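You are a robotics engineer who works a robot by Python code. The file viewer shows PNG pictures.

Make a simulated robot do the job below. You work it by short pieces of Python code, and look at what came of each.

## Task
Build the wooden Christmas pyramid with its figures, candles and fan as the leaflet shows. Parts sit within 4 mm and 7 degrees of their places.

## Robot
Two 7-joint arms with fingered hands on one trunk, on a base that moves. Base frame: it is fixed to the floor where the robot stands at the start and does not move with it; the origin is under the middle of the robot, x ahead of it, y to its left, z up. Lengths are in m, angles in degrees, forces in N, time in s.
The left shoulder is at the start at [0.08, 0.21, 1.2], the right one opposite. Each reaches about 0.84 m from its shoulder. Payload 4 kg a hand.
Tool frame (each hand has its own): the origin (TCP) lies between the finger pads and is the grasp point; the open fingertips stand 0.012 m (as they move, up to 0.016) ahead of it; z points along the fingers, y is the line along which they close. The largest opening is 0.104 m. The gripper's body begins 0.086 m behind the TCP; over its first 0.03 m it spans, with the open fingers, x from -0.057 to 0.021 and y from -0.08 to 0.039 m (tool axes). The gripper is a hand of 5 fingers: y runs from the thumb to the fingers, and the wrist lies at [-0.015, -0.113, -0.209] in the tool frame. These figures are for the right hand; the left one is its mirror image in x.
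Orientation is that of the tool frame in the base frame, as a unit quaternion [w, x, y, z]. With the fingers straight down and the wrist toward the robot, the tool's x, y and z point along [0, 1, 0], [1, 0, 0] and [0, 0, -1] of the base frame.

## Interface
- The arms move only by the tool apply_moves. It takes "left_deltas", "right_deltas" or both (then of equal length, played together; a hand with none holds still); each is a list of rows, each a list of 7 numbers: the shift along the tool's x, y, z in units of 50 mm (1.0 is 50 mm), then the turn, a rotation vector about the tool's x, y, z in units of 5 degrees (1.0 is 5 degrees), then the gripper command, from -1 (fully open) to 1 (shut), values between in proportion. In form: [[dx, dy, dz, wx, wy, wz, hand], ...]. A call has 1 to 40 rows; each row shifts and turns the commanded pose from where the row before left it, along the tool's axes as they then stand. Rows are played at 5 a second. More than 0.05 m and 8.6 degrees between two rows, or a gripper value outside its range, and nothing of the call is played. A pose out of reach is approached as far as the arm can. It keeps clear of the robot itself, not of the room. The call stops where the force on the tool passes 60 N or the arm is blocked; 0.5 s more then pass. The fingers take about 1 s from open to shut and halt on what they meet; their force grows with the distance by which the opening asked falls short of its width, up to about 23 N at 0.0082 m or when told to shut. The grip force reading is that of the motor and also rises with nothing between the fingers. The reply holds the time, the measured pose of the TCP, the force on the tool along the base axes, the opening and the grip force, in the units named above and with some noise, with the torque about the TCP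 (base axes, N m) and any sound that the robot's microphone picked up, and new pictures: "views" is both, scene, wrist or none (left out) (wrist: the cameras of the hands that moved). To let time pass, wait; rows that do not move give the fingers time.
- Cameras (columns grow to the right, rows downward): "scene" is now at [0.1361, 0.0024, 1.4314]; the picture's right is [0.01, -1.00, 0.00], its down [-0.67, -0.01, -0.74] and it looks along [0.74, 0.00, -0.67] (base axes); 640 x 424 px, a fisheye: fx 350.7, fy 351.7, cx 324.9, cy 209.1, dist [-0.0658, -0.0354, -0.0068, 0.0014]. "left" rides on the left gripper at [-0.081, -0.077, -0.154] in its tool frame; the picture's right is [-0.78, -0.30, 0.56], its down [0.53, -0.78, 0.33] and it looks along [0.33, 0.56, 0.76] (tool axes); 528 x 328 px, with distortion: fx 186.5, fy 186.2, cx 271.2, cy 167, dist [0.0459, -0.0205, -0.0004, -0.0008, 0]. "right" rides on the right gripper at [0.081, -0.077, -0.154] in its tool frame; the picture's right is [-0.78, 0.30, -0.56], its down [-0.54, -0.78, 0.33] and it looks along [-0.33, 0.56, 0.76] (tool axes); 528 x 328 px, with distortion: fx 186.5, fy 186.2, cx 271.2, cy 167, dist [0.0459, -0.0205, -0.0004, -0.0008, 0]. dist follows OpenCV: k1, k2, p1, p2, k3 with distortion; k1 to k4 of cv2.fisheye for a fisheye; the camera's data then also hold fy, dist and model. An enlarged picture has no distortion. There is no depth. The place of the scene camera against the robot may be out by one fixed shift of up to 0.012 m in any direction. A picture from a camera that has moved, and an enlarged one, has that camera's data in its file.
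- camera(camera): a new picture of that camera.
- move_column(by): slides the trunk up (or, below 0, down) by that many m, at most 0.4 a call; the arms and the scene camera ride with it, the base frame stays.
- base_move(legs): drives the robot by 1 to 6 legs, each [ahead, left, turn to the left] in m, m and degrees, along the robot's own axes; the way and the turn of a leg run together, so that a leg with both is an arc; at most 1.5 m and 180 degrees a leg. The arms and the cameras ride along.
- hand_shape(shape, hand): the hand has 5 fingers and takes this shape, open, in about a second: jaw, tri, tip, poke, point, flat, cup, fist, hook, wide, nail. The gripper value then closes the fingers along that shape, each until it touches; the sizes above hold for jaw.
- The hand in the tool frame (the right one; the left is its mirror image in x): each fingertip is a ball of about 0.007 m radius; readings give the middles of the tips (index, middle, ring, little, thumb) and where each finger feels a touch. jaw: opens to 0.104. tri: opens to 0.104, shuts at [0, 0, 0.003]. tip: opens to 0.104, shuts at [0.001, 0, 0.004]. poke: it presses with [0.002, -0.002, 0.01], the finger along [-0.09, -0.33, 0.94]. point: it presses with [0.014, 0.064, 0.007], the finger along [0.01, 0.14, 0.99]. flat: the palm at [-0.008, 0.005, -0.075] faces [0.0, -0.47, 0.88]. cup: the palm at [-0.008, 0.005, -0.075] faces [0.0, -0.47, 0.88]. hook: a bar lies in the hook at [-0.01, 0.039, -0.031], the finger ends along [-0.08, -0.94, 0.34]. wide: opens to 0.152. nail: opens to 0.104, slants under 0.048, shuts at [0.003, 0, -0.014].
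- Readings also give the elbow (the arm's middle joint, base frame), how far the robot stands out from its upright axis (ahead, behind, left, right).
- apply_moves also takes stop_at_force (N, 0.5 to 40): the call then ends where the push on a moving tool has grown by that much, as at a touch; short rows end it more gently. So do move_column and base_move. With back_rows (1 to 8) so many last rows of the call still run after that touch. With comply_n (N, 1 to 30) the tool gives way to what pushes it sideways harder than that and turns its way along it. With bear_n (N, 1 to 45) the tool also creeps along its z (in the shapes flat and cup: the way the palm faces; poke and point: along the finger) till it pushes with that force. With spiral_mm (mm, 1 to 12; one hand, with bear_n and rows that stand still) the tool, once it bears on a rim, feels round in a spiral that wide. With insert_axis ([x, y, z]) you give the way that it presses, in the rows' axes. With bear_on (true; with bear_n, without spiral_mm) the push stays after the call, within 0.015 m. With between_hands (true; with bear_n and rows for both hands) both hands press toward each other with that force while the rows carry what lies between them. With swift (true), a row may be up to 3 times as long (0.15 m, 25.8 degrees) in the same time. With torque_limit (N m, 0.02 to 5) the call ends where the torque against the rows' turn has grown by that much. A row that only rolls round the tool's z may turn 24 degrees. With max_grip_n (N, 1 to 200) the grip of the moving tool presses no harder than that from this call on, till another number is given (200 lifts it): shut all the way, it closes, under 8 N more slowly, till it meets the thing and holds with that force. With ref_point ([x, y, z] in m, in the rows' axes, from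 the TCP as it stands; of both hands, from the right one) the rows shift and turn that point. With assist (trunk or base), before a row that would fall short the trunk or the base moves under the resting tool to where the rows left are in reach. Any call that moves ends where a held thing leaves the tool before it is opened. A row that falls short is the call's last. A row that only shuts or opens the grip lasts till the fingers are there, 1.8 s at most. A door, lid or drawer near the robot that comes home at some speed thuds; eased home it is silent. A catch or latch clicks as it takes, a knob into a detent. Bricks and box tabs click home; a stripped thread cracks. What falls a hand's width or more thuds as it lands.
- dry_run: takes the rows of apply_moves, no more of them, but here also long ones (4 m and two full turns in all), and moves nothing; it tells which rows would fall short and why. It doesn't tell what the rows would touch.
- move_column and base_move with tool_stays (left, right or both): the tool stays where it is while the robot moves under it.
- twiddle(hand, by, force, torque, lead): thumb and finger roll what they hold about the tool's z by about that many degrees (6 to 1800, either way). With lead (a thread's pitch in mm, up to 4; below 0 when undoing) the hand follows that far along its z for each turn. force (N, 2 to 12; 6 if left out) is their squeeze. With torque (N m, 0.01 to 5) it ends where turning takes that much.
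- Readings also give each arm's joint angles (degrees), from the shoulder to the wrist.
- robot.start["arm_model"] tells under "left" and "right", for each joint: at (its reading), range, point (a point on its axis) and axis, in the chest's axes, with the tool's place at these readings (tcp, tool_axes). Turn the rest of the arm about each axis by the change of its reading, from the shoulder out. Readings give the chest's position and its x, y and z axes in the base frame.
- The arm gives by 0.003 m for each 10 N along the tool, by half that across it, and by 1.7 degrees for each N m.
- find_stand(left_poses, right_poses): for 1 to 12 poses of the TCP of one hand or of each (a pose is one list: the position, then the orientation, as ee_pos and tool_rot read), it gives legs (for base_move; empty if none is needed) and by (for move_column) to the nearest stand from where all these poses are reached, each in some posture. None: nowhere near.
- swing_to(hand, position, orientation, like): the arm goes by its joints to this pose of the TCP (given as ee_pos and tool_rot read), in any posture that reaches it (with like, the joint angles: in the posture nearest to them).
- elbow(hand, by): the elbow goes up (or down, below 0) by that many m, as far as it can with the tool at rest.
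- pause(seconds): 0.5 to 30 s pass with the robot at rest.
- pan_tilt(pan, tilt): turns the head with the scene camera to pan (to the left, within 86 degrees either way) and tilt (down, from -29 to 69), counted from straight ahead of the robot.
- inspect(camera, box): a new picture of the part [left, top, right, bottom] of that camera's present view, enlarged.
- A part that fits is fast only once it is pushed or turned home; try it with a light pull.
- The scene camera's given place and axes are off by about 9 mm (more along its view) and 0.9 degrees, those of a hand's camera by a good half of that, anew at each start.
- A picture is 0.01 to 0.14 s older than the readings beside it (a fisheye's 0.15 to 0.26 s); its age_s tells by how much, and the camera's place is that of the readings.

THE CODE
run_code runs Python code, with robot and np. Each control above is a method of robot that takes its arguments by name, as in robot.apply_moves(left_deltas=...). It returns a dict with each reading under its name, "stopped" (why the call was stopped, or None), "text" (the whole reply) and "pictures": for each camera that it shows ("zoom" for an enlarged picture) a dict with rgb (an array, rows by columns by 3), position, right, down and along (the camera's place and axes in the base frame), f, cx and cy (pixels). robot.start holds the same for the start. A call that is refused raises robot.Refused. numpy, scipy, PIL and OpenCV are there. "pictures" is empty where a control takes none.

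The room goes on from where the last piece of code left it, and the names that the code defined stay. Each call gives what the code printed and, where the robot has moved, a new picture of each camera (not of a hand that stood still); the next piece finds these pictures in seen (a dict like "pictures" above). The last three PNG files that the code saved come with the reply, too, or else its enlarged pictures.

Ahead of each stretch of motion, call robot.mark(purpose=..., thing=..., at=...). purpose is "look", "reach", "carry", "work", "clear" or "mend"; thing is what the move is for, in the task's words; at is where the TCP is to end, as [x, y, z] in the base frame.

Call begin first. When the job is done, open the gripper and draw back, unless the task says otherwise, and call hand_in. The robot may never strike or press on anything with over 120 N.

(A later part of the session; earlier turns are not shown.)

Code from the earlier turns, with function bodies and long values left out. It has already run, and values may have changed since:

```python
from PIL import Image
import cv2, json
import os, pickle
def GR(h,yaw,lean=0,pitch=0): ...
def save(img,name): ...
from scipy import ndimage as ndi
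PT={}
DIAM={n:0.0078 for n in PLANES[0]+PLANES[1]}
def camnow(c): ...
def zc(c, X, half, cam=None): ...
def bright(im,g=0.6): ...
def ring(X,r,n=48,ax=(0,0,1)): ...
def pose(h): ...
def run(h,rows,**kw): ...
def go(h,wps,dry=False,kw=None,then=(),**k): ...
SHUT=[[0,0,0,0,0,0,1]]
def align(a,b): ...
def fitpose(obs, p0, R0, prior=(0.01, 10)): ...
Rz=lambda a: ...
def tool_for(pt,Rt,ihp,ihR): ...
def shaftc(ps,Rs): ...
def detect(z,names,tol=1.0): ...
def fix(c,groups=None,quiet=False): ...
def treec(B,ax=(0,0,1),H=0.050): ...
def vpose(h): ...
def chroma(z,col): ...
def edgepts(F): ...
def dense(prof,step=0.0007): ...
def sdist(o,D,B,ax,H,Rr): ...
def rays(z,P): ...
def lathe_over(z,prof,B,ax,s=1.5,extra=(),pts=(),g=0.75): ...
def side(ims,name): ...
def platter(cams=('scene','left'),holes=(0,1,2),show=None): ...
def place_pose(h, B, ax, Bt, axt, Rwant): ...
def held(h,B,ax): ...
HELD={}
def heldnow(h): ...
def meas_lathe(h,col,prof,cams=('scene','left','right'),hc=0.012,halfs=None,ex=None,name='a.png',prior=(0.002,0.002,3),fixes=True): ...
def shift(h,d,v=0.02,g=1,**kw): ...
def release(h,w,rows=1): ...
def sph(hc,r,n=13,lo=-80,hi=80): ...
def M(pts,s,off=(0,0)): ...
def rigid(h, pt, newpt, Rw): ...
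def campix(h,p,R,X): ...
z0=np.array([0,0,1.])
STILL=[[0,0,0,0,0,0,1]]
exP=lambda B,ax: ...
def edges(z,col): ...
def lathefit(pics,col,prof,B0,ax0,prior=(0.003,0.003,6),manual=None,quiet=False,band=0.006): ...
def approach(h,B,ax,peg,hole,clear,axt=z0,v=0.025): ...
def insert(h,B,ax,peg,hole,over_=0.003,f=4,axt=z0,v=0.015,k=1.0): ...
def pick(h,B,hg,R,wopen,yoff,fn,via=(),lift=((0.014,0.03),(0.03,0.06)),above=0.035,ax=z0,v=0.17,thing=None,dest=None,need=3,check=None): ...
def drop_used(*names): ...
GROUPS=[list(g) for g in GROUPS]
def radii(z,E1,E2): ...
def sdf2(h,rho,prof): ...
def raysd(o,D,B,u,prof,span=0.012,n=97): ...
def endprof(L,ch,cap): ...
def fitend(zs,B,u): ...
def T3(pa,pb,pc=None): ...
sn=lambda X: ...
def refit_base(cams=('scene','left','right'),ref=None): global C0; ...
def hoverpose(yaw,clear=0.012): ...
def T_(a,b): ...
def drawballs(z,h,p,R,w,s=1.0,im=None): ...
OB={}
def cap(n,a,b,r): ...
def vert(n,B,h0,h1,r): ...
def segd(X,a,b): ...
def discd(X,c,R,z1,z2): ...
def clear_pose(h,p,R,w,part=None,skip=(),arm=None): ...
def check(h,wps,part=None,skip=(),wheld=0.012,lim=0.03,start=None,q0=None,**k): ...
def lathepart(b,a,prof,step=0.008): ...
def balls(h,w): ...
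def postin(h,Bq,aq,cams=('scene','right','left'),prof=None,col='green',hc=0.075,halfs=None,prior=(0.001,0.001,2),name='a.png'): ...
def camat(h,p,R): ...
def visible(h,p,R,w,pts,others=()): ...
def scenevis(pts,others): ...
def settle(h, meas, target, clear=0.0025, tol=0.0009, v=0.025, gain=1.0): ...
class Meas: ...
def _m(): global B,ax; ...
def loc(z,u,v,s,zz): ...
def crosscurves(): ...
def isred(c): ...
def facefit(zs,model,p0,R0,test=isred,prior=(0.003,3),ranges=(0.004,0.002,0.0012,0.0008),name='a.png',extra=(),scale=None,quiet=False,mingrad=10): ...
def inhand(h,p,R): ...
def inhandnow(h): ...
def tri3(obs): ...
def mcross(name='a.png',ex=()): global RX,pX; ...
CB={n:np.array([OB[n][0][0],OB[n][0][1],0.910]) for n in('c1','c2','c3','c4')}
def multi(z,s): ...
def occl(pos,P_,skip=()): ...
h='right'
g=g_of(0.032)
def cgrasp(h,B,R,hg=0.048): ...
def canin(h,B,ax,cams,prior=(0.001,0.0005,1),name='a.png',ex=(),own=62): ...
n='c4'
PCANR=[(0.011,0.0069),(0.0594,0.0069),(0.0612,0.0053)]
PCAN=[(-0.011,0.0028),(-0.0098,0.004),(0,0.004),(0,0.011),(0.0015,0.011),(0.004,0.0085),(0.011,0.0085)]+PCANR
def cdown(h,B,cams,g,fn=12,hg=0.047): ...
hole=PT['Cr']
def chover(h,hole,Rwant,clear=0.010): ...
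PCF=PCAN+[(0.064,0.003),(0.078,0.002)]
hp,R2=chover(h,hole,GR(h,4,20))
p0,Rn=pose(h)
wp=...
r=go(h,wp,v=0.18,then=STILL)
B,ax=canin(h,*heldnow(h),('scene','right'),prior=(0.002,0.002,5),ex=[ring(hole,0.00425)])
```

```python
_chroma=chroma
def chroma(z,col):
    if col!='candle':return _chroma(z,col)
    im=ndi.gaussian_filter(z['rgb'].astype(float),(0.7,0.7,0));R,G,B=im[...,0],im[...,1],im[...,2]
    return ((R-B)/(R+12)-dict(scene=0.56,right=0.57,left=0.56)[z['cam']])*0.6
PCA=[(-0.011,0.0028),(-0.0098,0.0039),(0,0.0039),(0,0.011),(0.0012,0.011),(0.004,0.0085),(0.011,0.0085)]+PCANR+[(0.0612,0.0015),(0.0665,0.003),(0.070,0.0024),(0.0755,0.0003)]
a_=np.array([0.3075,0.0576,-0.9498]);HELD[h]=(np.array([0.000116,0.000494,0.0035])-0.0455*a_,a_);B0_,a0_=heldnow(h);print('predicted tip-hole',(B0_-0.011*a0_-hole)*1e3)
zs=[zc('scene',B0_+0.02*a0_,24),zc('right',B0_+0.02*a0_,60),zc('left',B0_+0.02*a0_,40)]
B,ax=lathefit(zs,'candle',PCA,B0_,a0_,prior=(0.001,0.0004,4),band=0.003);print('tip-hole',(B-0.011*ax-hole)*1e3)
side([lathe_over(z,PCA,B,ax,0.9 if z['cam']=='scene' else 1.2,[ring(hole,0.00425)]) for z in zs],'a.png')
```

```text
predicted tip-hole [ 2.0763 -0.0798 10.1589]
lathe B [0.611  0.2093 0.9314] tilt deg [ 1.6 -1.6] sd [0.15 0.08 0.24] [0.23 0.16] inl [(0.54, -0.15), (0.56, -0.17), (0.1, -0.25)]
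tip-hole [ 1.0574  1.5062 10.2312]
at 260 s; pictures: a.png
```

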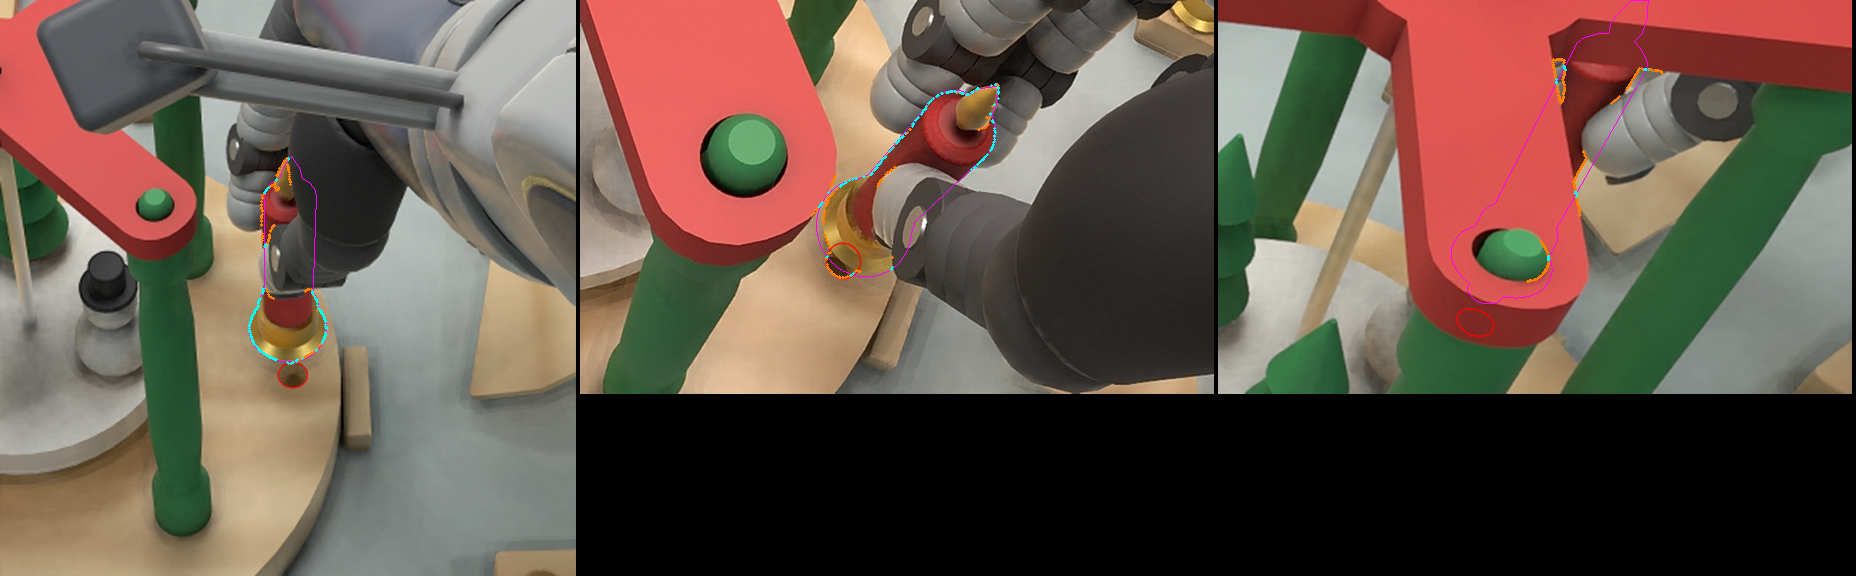

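```python
def canin(h,B,ax,cams,prior=(0.001,0.0004,3),name='a.png',ex=(),band=0.003):
    for c in set(cams)|{h}:fix(c,quiet=True)
    zs=[]
    for c in cams:
        d=np.linalg.norm(camnow(c)['position']-B) if c!='scene' else 0
        z=zc(c,B+0.03*ax,24 if c=='scene' else int(np.clip(14/d,30,85)))
        if z is not None:zs.append(z)
    B,ax=lathefit(zs,'candle',PCA,B,ax,prior=prior,band=band);held(h,B,ax);b_,a_=HELD[h];t=(0.0035-b_[2])/a_[2]
    print('in tool: axis',a_,'lean',np.degrees(np.arcsin(abs(a_[0]))).round(1),'at tip level mm',(b_+a_*t)*1e3,'h',round(t*1e3,1))
    side([lathe_over(z,PCA,B,ax,0.9 if z['cam']=='scene' else 1.2,ex) for z in zs],name);return B,ax
held(h,B,ax)
w=rigid(h,B-0.011*ax,hole+[0,0,0.0025],align(ax,ax+0.8*(z0-ax)));r=go(h,[(w[0],w[1],1,0.02)],blend=0,wv=8,then=STILL)
B,ax=canin(h,*heldnow(h),('scene','right'),ex=[ring(hole,0.00425)]);print('tip-hole',(B-0.011*ax-hole)*1e3)
```

```text
right est [0.6081 0.2074 0.973 ] meas-pred mm [ 0.8 -1.3  1.1] deg [-0.  -0.1 -0. ] F [-0.8, -0.2, 0.4] T [-0.02, -0.03, -0.05] w 0.0076 gf 12.1 q [ 15  33 -55 105  11 -82  50] t 261.5
  touch [[0.0037, 0.0061, 0.0024], [-0.0073, 0.0062, 0.0051], None, None, [-0.0008, -0.0036, 0.0016]] tips [[0.008, 0.0093, 0.0046], [-0.0102, 0.0108, 0.0028], [-0.0007, -0.0099, 0.0024]]
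lathe B [0.6109 0.2066 0.9252] tilt deg [-1.3  0.5] sd [0.23 0.07 0.32] [0.28 0.16] inl [(0.63, -0.16), (0.65, -0.06)]
in tool: axis [ 0.2928  0.0541 -0.9547] lean 17.0 at tip level mm [-0.1536  0.5895  3.5   ] h 44.8
tip-hole [ 1.4726 -1.5442  3.9716]
at 262 s; pictures: scene, right, a.png
```

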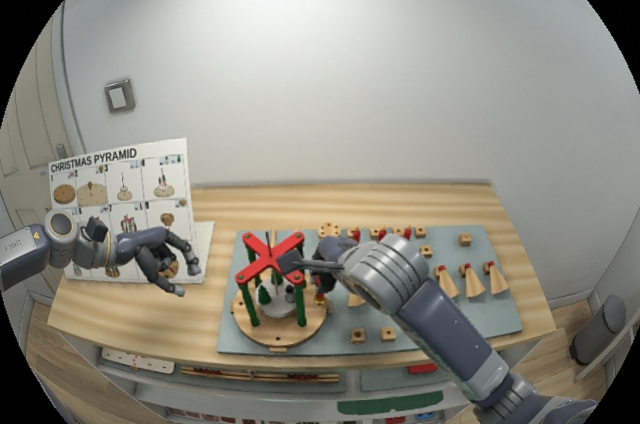

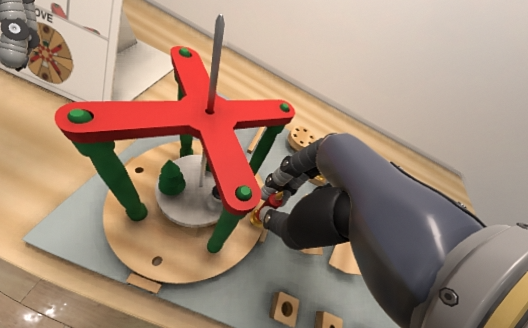

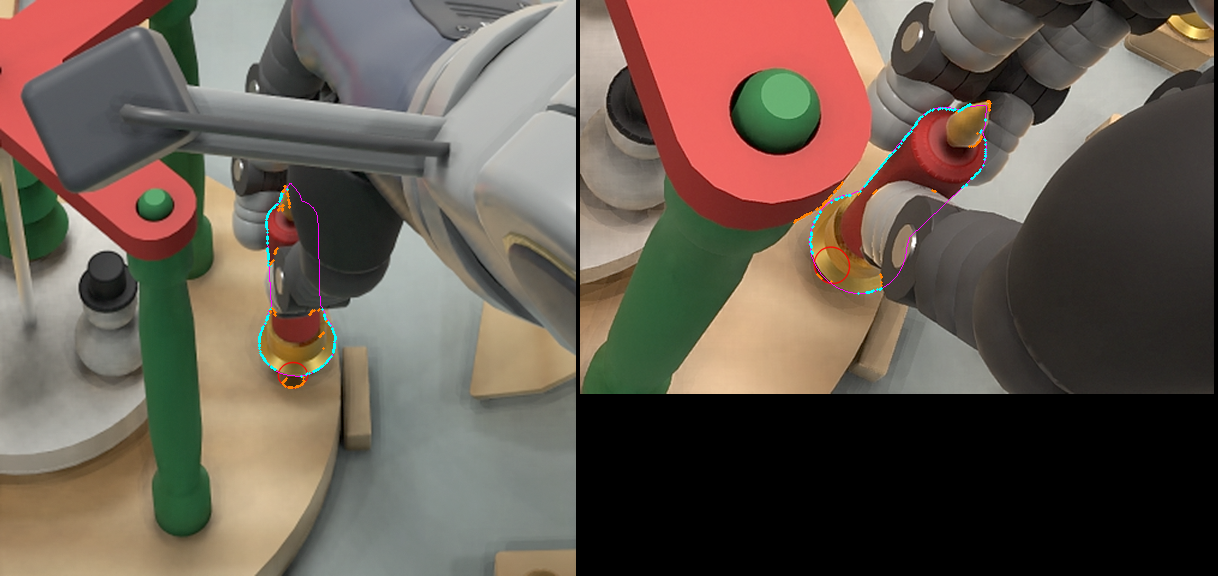

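```python
def cput(h,hole,cams,name):
    global B,ax
    ex=[ring(hole,0.00425)];e=B-0.011*ax-hole
    for k in range(2):
        if np.linalg.norm(e[:2])<0.0009 and e[2]<0.005:break
        p0,_=pose(h);go(h,[(p0-e+[0,0,0.0025],None,1,0.02)],blend=0,then=STILL)
        B,ax=canin(h,*heldnow(h),cams,ex=ex,name='b.png');e=B-0.011*ax-hole;print('tip-hole',e*1e3)
        if np.linalg.norm(e[:2])<0.0013:break
    if np.linalg.norm(e[:2])>0.0016:print('NOT INSERTED');return False
    p0,_=pose(h);c=np.r_[-e[:2]*0.7,0]
    r=go(h,[(p0+c+[0,0,-0.001],None,1,0.012),(p0+c+[0,0,-e[2]-0.0145],None,1,0.016)],blend=0,kw=dict(stop_at_force=3))
    print('went',(pose(h)[0]-p0)*1e3,'of',(e[2]+0.011)*1e3);drop_used(name)
    B,ax=canin(h,*heldnow(h),cams,ex=ex,prior=(0.001,0.001,3));print('B-hole',(B-hole)*1e3);return B[2]-hole[2]<0.0012
ok=cput(h,hole,('scene','right'),'Cr')
```

```text
right est [0.6073 0.2091 0.9716] meas-pred mm [1.7 0.5 0.2] deg [-0.  -0.1 -0.1] F [0.3, -0.2, 1.0] T [0.01, 0.04, -0.05] w 0.0063 gf 11.8 q [ 14  33 -55 105  10 -82  50] t 262.3
  touch [[0.0047, 0.0053, 0.0015], [-0.0069, 0.0067, 0.0059], None, None, [-0.0019, -0.0049, 0.0027]] tips [[0.0095, 0.0078, 0.0035], [-0.0102, 0.0108, 0.0028], [-0.0012, -0.0105, 0.0035]]
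lathe B [0.6105 0.2087 0.9235] tilt deg [-2.3  0.2] sd [0.21 0.08 0.32] [0.22 0.16] inl [(0.66, -0.24), (0.56, -0.02)]
in tool: axis [ 0.2877  0.036  -0.9571] lean 16.7 at tip level mm [-0.8123  1.0572  3.5   ] h 44.8
tip-hole [1.3399 0.5788 2.3053]
right est [0.6065 0.2086 0.9716] meas-pred mm [ 1.4  0.1 -0.5] deg [-0.1 -0.1 -0. ] F [0.2, 0.4, -0.6] T [0.01, 0.0, 0.02] w 0.006 gf 11.8 q [ 15  33 -55 106  10 -82  50] t 263.0
  touch [[0.0049, 0.0053, 0.0023], [-0.0071, 0.0069, 0.0064], None, None, [-0.0016, -0.0055, 0.0032]] tips [[0.0095, 0.0078, 0.0035], [-0.0102, 0.0108, 0.0028], [-0.0012, -0.0105, 0.0035]]
lathe B [0.6093 0.2083 0.9228] tilt deg [-2.3 -0.2] sd [0.22 0.07 0.32] [0.24 0.15] inl [(0.74, -0.08), (0.54, -0.03)]
in tool: axis [ 0.2808  0.0361 -0.9591] lean 16.3 at tip level mm [-0.604   1.0552  3.5   ] h 45.0
tip-hole [0.1472 0.2627 1.5934]
STOPPED: stopped in row 4 (right hand): the force on the tool changed by as much as was asked; the commanded pose now lies on the row's line, as far along as the tool got
right est [0.6075 0.2072 0.97  ] meas-pred mm [ 1.1 -1.2 14.5] deg [-0.  -0.  -0.1] F [-0.4, -0.8, 0.5] T [-0.01, -0.04, 0.02] w 0.0082 gf 12.0 q [ 15  32 -55 106  10 -82  50] t 264.2
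  touch [[0.0047, 0.0049, 0.0013], [-0.0069, 0.0066, 0.0068], None, None, [-0.0005, -0.0038, 0.0022]] tips [[0.0073, 0.0072, 0.0021], [-0.0102, 0.0108, 0.0028], [-0.001, -0.0096, 0.0018]]
went [ 0.9631 -1.3725 -1.5493] of 12.593426300211641
lathe B [0.609  0.2095 0.9222] tilt deg [-1.2 -2.7] sd [0.27 0.08 0.42] [0.26 0.16] inl [(0.81, -0.09), (0.57, -0.05)]
in tool: axis [ 0.2383  0.051  -0.9698] lean 13.8 at tip level mm [-0.4481  0.9334  3.5   ] h 44.6
B-hole [-0.5944  1.3832 12.0269]
at 264 s; pictures: scene, right, b.png, a.png
```

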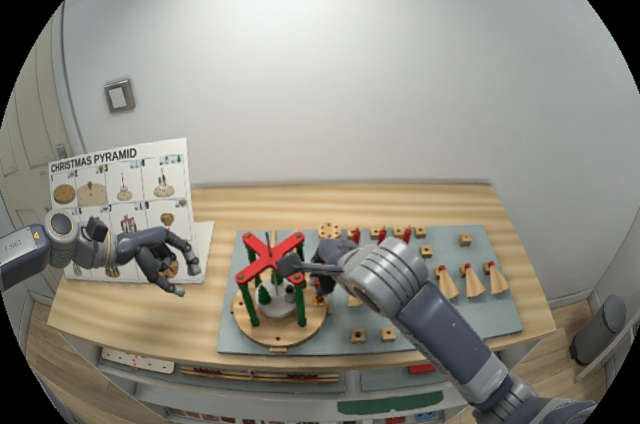

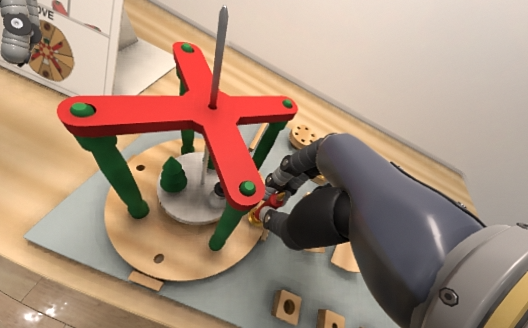

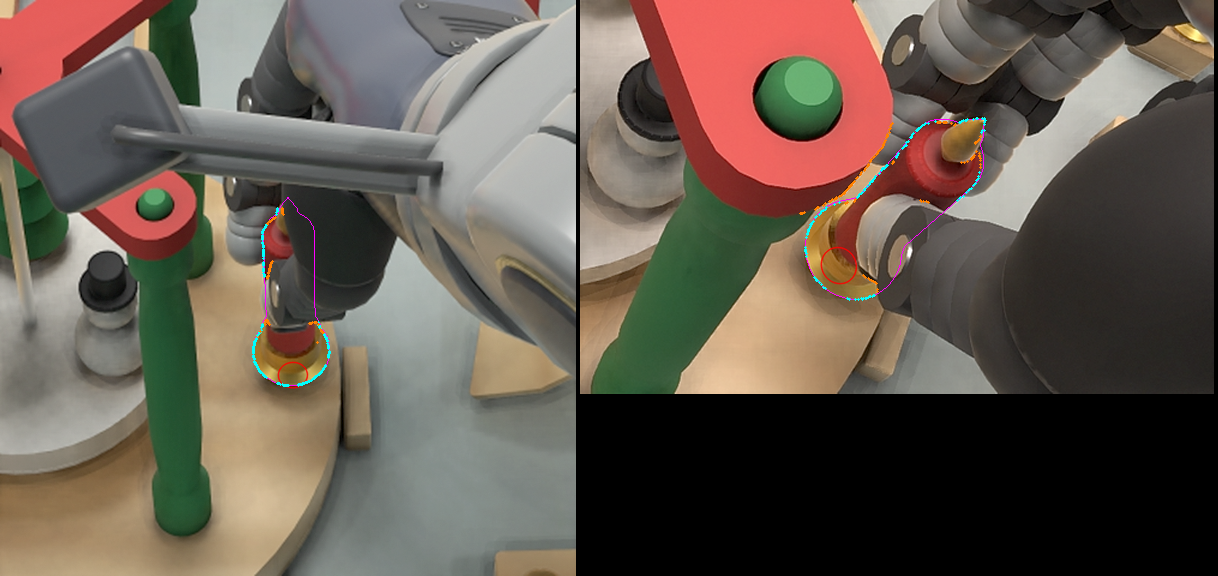

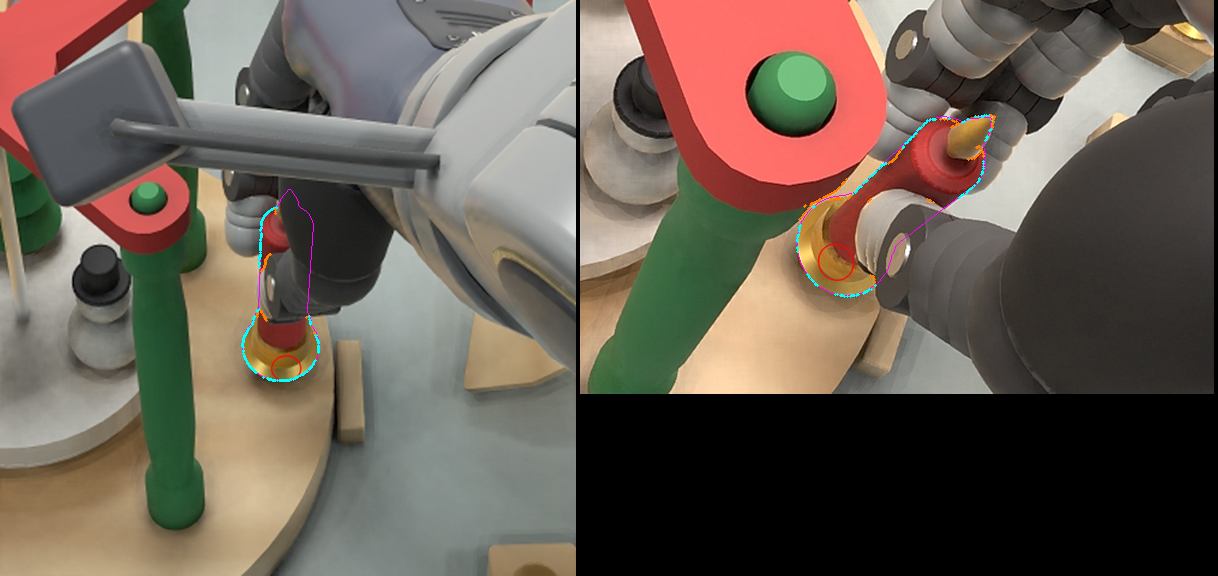

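```python
print(DIAM)
for c in('scene','right'):fix(c)
zs=[zc('scene',B+0.02*ax,20),zc('right',B+0.02*ax,50)]
o_=np.array([0.255,0.184,1.476]);dirv=(B-o_)/(B-o_)[2]
for cams in([0,1],[0],[1]):
    Bq,aq=lathefit([zs[i] for i in cams],'candle',PCA,B+dirv*(hole[2]+0.011-B[2]),ax,prior=(0.002,0.00003,3 if len(cams)>1 else 0.3),band=0.003);print(cams,'tip-hole',(Bq-0.011*aq-hole)*1e3)
zl_=zc('left',hole+[0,0,0.015],30)
side([lathe_over(zs[0],PCA,Bq,aq,1.2,[ring(hole,0.00425)]),lathe_over(zl_,PCA,Bq,aq,2,[ring(hole,0.00425)])],'a.png')
```

```text
{'B0': 0.0126, 'Cb': 0.0085, 'Cr': 0.0085, 'Cf': 0.0085, 'Cl': 0.0085, 'Pbr': 0.0085, 'Pfr': 0.0085, 'Pfl': 0.0085, 'Pbl': 0.0085, 'X0': 0.0055, 'Xbl': 0.009, 'Xbr': 0.009, 'Xfl': 0.009, 'Xfr': 0.009, 'Hb': 0.0072, 'Hbr': 0.0072, 'Hfr': 0.0072, 'Hf': 0.0072, 'Hfl': 0.0072, 'Hbl': 0.0072, 'D1': 0.0065, 'D2': 0.0065, 'D3': 0.0065}
scene fix n 8 before px 0.7 after 0.11 max 0.4
right fix n 7 before px 3.0 after 0.07 max 0.2
lathe B [0.6096 0.2095 0.9212] tilt deg [-1.6 -2.7] sd [0.12 0.07 0.03] [0.25 0.16] inl [(0.8, -0.12), (0.63, -0.1)]
[0, 1] tip-hole [0.2801 1.8981 0.0225]
lathe B [0.6097 0.2096 0.9212] tilt deg [-1.3 -2.6] sd [0.16 0.1  0.03] [0.26 0.18] inl [(0.79, -0.1)]
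[0] tip-hole [0.2831 1.9899 0.0122]
lathe B [0.6094 0.2093 0.9212] tilt deg [-1.2 -2.7] sd [0.16 0.11 0.03] [0.21 0.18] inl [(0.63, 0.0)]
[1] tip-hole [-0.0317  1.752   0.0146]
at 264 s; pictures: a.png
```

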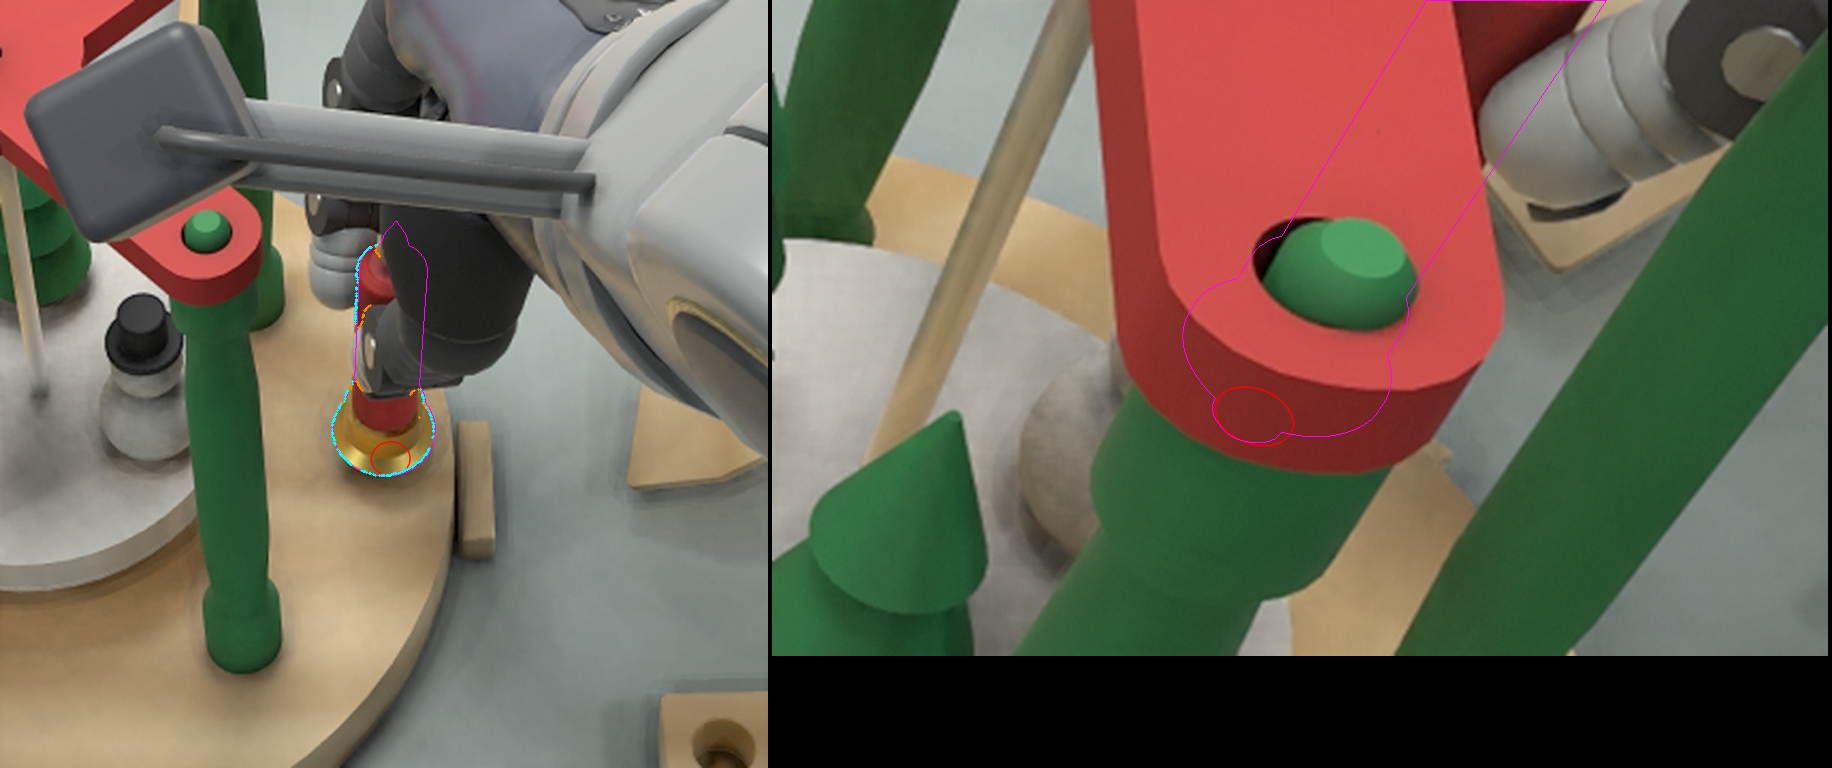

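```python
B,ax=lathefit(zs,'candle',PCA,B+dirv*(hole[2]+0.011-B[2]),ax,prior=(0.002,0.00003,3),band=0.003,quiet=True);held(h,B,ax);GROUPS.append(['Cr']) if False else None
robot.mark(purpose='mend',thing='candle',at=[float(x) for x in pose(h)[0]-[0,0,0.011]])
p0,_=pose(h);go(h,[(p0+[0,0,0.0012],None,1,0.01),(p0+[-0.0003,-0.0019,0.0012],None,1,0.012)],blend=0,then=STILL)
B,ax=canin(h,*heldnow(h),('scene','right'),ex=[ring(hole,0.00425)],prior=(0.001,0.0002,2));print('tip-hole',(B-0.011*ax-hole)*1e3)
```

```text
right est [0.6066 0.2054 0.9713] meas-pred mm [-1.5  0.2  0.1] deg [-0.   0.1  0.1] F [0.1, -0.5, 0.2] T [0.0, 0.01, 0.02] w 0.0082 gf 12.2 q [ 15  32 -55 106  10 -82  50] t 265.1
  touch [[0.0051, 0.0061, 0.0019], [-0.007, 0.0069, 0.0059], None, None, [-0.0017, -0.0039, 0.0018]] tips [[0.0073, 0.0072, 0.0021], [-0.0102, 0.0108, 0.0028], [-0.001, -0.0096, 0.0018]]
lathe B [0.6076 0.2083 0.9228] tilt deg [-1.  -3.2] sd [0.16 0.08 0.19] [0.24 0.18] inl [(0.46, -0.05), (0.58, -0.24)]
in tool: axis [ 0.2297  0.0541 -0.9718] lean 13.3 at tip level mm [-0.3865  1.1033  3.5   ] h 45.3
tip-hole [-1.8156  0.8898  1.6598]
at 265 s; pictures: scene, a.png
```

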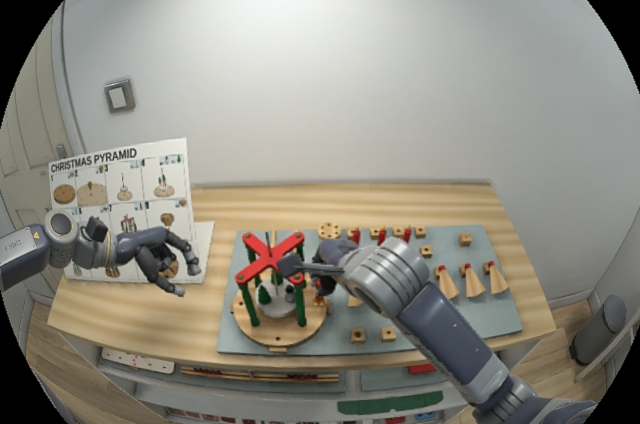

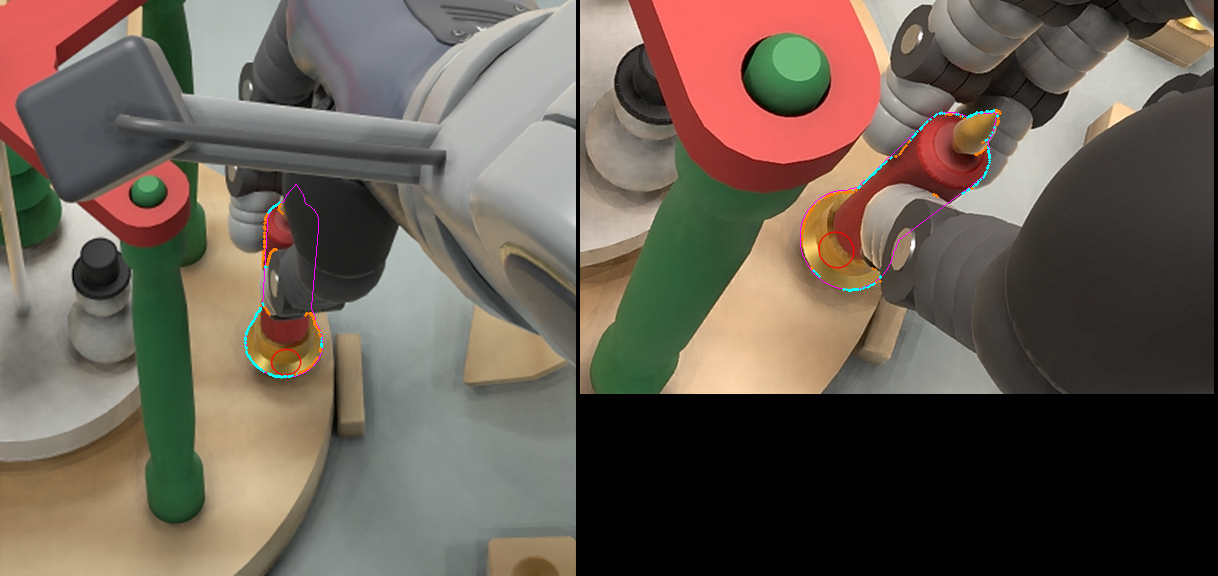

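```python
p0,_=pose(h);go(h,[(p0+[0.0006,-0.0005,-0.0012],None,1,0.01)],blend=0,then=STILL)
B,ax=canin(h,*heldnow(h),('scene','right'),ex=[ring(hole,0.00425)],prior=(0.001,0.0002,2));print('tip-hole',(B-0.011*ax-hole)*1e3)
```

```text
right est [0.6062 0.2054 0.9699] meas-pred mm [-2.3  1.2 -0.4] deg [ 0.1  0.  -0. ] F [0.1, 0.6, 2.0] T [0.02, 0.0, 0.01] w 0.0074 gf 11.5 q [ 15  32 -55 106  10 -82  49] t 265.8
  touch [[0.0053, 0.0051, 0.0016], [-0.0056, 0.0078, 0.0055], None, None, [-0.0003, -0.0049, 0.0032]] tips [[0.0073, 0.0072, 0.0021], [-0.0102, 0.0108, 0.0028], [-0.001, -0.0094, 0.0034]]
lathe B [0.6084 0.208  0.9212] tilt deg [-1.6 -3.8] sd [0.17 0.09 0.19] [0.26 0.19] inl [(0.43, -0.16), (0.73, -0.14)]
in tool: axis [ 0.2202  0.0441 -0.9745] lean 12.7 at tip level mm [-0.6295  1.2635  3.5   ] h 45.8
tip-hole [-0.9202  0.6715  0.0395]
at 266 s; pictures: scene, a.png
```

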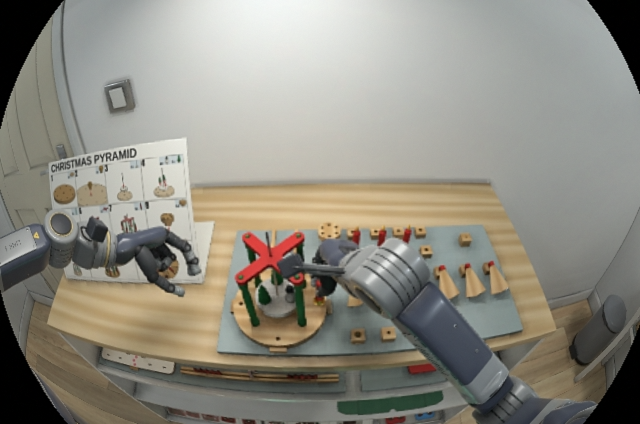

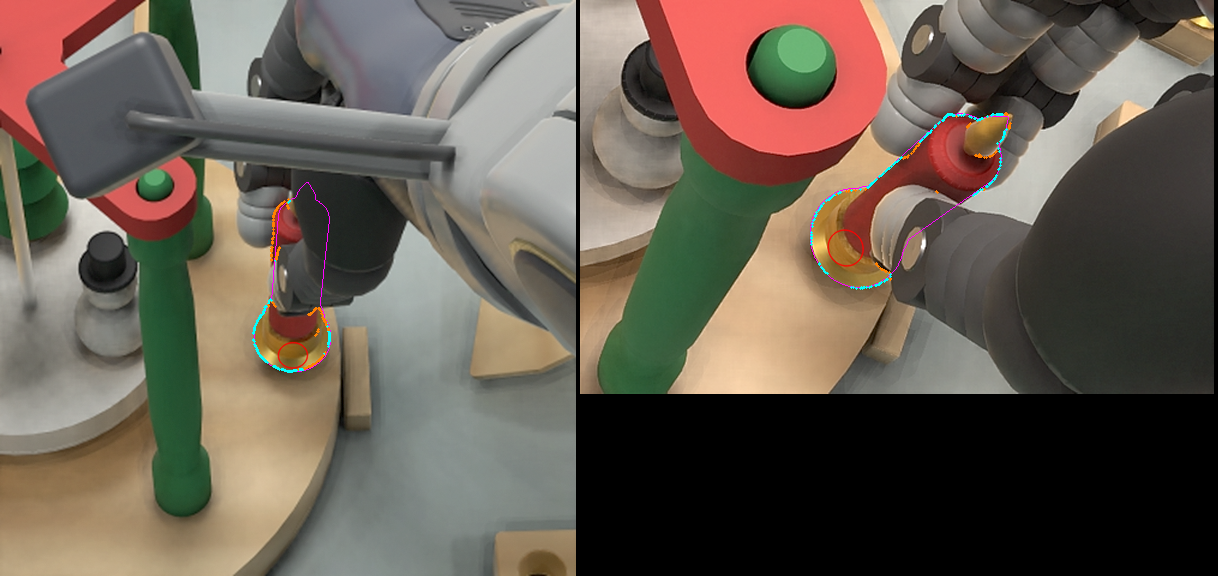

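```python
import glob
fs=sorted(glob.glob('*zoom*.png')+glob.glob('*/*zoom*.png'),key=os.path.getmtime);print(len(fs),fs[-3:],os.listdir('.')[:10])
cand=[f for f in fs if 2713<int(os.path.basename(f).split('_')[0])<3000]
th=[]
for f in cand:
    im=np.array(Image.open(f).convert('RGB'))
    if im.shape[0]<400:
        m=(im[...,0]>1.8*im[...,1].astype(float))&(im[...,0]>90)
        if m[100:230,230:330].mean()>0.3:th.append((f,im))
print([f for f,_ in th])
ims=[cv2.putText(cv2.resize(im,None,fx=.5,fy=.5),f[:4],(2,14),0,0.5,(255,255,255)) for f,im in th[:21]]
while len(ims)%7:ims.append(ims[0]*0)
save(np.vstack([np.hstack(ims[i:i+7]) for i in range(0,len(ims),7)]),'a.png')
```

```text
1525 ['pics/2462_zoom.png', 'pics/2868_zoom.png', 'pics/2194_zoom.png'] ['now.json', '.link', '.new', 'a.png', '.mark', 'c.png', '.shown', 'printed.txt', 'pics', 'b.png']
['pics/2721_zoom.png', 'pics/2865_zoom.png', 'pics/2908_zoom.png', 'pics/2945_zoom.png', 'pics/2748_zoom.png', 'pics/2842_zoom.png', 'pics/2924_zoom.png', 'pics/2933_zoom.png', 'pics/2777_zoom.png', 'pics/2966_zoom.png', 'pics/2887_zoom.png', 'pics/2796_zoom.png', 'pics/2724_zoom.png', 'pics/2780_zoom.png', 'pics/2828_zoom.png', 'pics/2767_zoom.png', 'pics/2751_zoom.png', 'pics/2740_zoom.png', 'pics/2874_zoom.png', 'pics/2810_zoom.png', 'pics/2737_zoom.png']
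at 266 s; pictures: a.png
```

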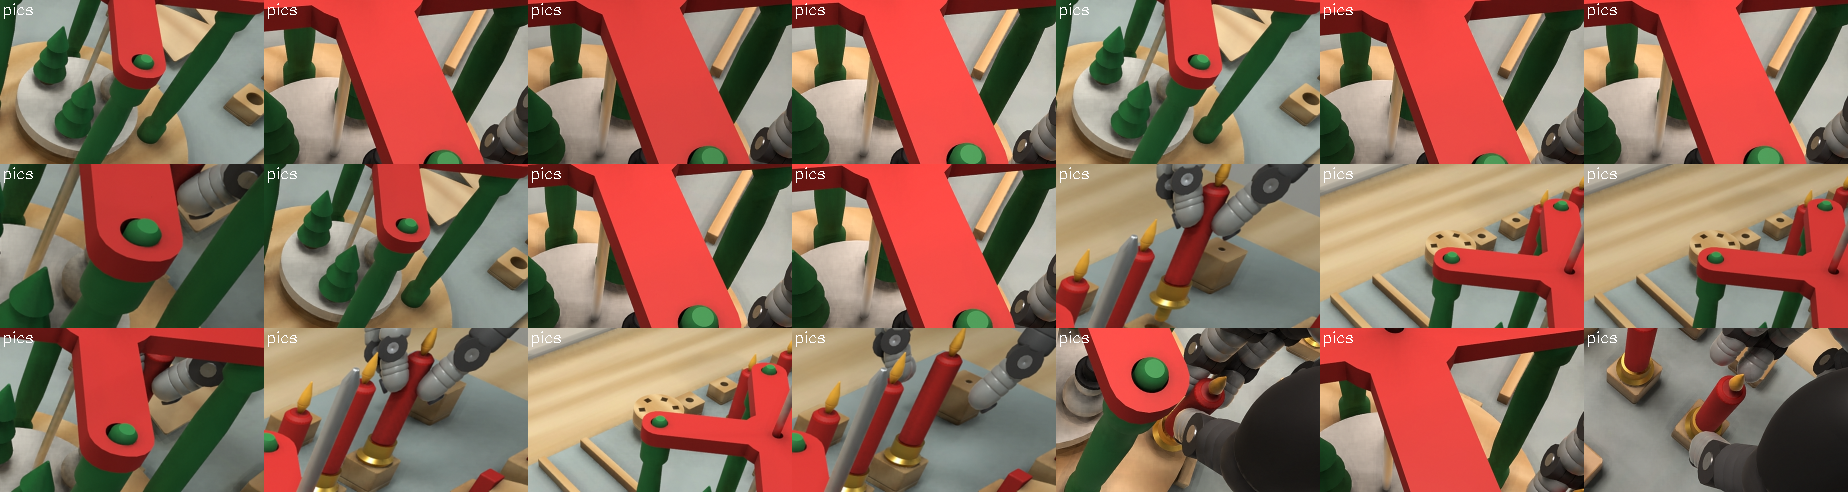

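```python
im=np.array(Image.open('pics/2796_zoom.png').convert('RGB'))[225:328,160:290]
save(cv2.resize(bright(im,0.7),None,fx=9,fy=9,interpolation=cv2.INTER_CUBIC),'a.png')
```

```text
at 266 s; pictures: a.png
```

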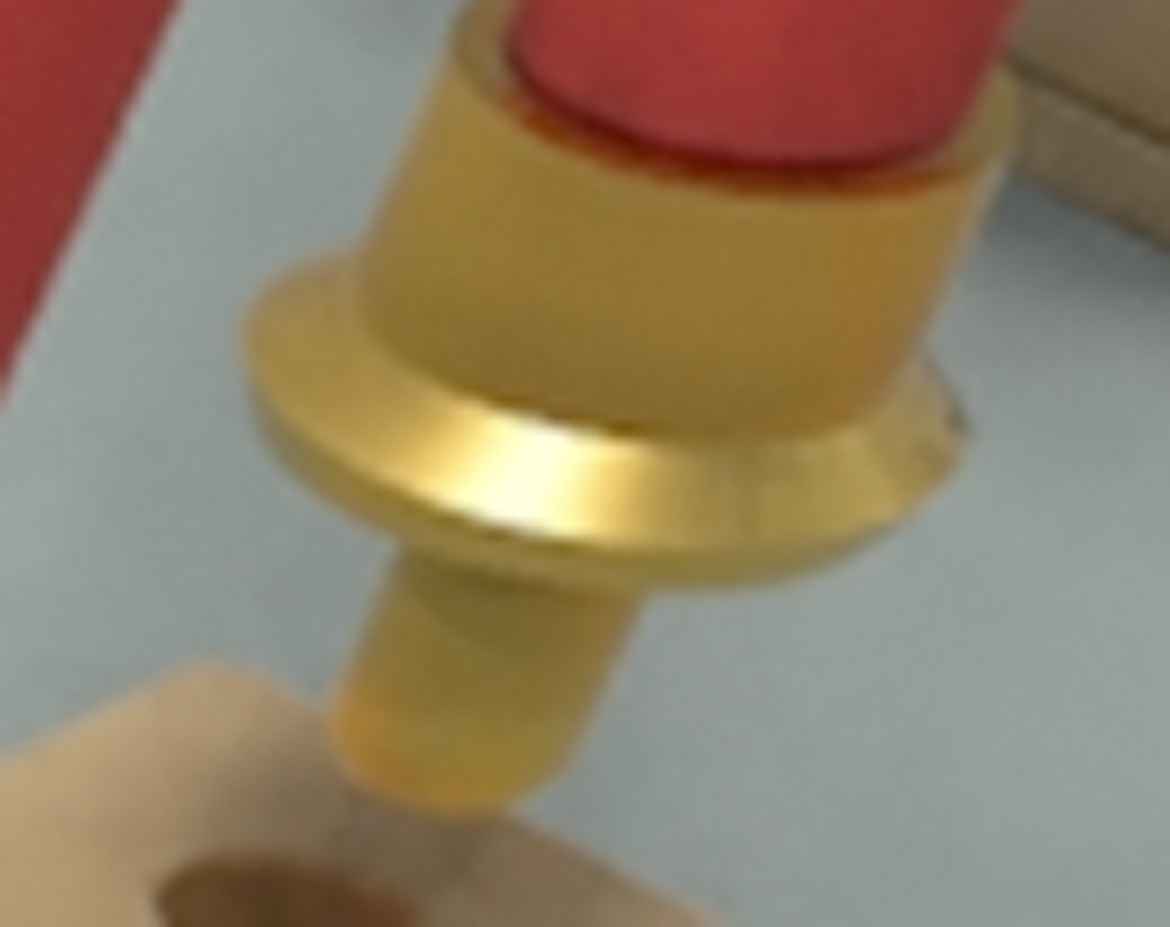

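```python
PEGC=0.0118
p0,_=pose(h);go(h,[(p0+[0.0004,-0.0002,0.0009],None,1,0.01),(p0+[0.0016,-0.0007,0.0009],None,1,0.01)],blend=0,then=STILL)
B,ax=canin(h,*heldnow(h),('scene','right'),ex=[ring(hole,0.00425)],prior=(0.001,0.001,2));print('tip-hole',(B-PEGC*ax-hole)*1e3)
B,ax=canin(h,B,ax,('scene','right'),ex=[ring(hole,0.00425)],prior=(0.001,0.001,2));print('tip-hole',(B-PEGC*ax-hole)*1e3)
```

```text
right est [0.607  0.2045 0.9706] meas-pred mm [-2.1 -0.5 -0.5] deg [-0.1 -0.   0. ] F [-0.5, -0.2, 0.9] T [-0.01, -0.03, -0.02] w 0.0074 gf 12.1 q [ 16  32 -55 106  10 -82  49] t 266.7
  touch [[0.0044, 0.005, 0.0021], [-0.007, 0.008, 0.0045], None, None, [-0.0011, -0.0053, 0.003]] tips [[0.0073, 0.0072, 0.0021], [-0.0102, 0.0108, 0.0028], [-0.001, -0.0094, 0.0034]]
lathe B [0.6098 0.2063 0.9225] tilt deg [-2.6 -3. ] sd [0.27 0.08 0.43] [0.24 0.16] inl [(0.71, -0.16), (0.78, -0.03)]
in tool: axis [ 0.2346  0.0294 -0.9717] lean 13.6 at tip level mm [-0.4865  0.7259  3.5   ] h 45.0
tip-hole [ 0.683  -1.1837  0.4851]
lathe B [0.6097 0.2063 0.9228] tilt deg [-2.4 -3.1] sd [0.27 0.08 0.43] [0.25 0.16] inl [(0.72, -0.16), (0.79, -0.03)]
in tool: axis [ 0.2332  0.0316 -0.9719] lean 13.5 at tip level mm [-0.513   0.7033  3.5   ] h 44.6
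tip-hole [ 0.5158 -1.1578  0.7913]
at 267 s; pictures: scene, a.png
```

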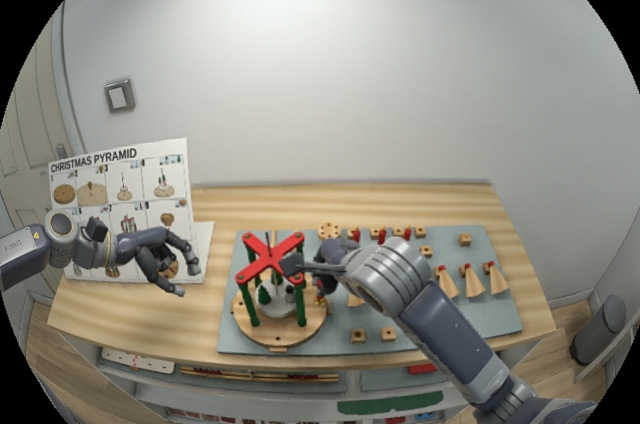

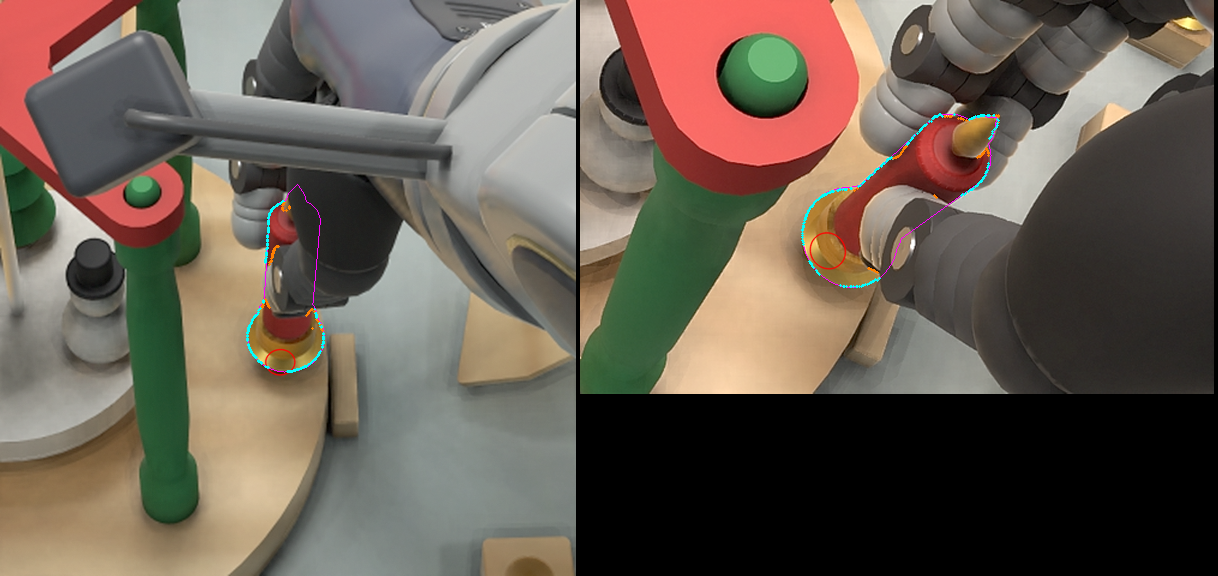

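```python
p0,_=pose(h)
r=go(h,[(p0+[-0.0002,0.0006,-0.0005],None,1,0.006),(p0+[-0.0002,0.0008,-0.004],None,1,0.008),(p0+[0.0008,0.0022,-0.0155],None,1,0.014)],blend=0,kw=dict(stop_at_force=4))
print('went',(pose(h)[0]-p0)*1e3)
B,ax=canin(h,*heldnow(h),('scene','right'),ex=[ring(hole,0.00425)],prior=(0.001,0.001,3));print('B-hole',(B-hole)*1e3)
```

```text
STOPPED: stopped in row 9 (right hand): the force on the tool changed by as much as was asked; the commanded pose now lies on the row's line, as far along as the tool got
right est [0.608  0.2064 0.9593] meas-pred mm [ 0.2 -0.4  4.2] deg [-0. -0.  0.] F [-1.0, -0.1, 1.3] T [-0.01, -0.02, 0.02] w 0.0074 gf 12.1 q [ 16  31 -56 105   9 -80  49] t 269.1
  touch [[0.0049, 0.0049, 0.0015], [-0.007, 0.0077, 0.0045], None, None, [-0.0005, -0.0057, 0.0037]] tips [[0.0086, 0.0081, 0.003], [-0.0102, 0.0108, 0.0028], [-0.001, -0.0094, 0.0034]]
went [  1.0268   1.8226 -11.3025]
lathe B [0.6102 0.2079 0.9118] tilt deg [-1.6 -2.2] sd [0.27 0.08 0.42] [0.25 0.16] inl [(0.75, -0.18), (0.77, -0.05)]
in tool: axis [ 0.2473  0.0459 -0.9678] lean 14.3 at tip level mm [-0.3426  0.4317  3.5   ] h 44.5
B-hole [ 0.5598 -0.1485  1.6507]
at 269 s; pictures: scene, right, a.png
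```

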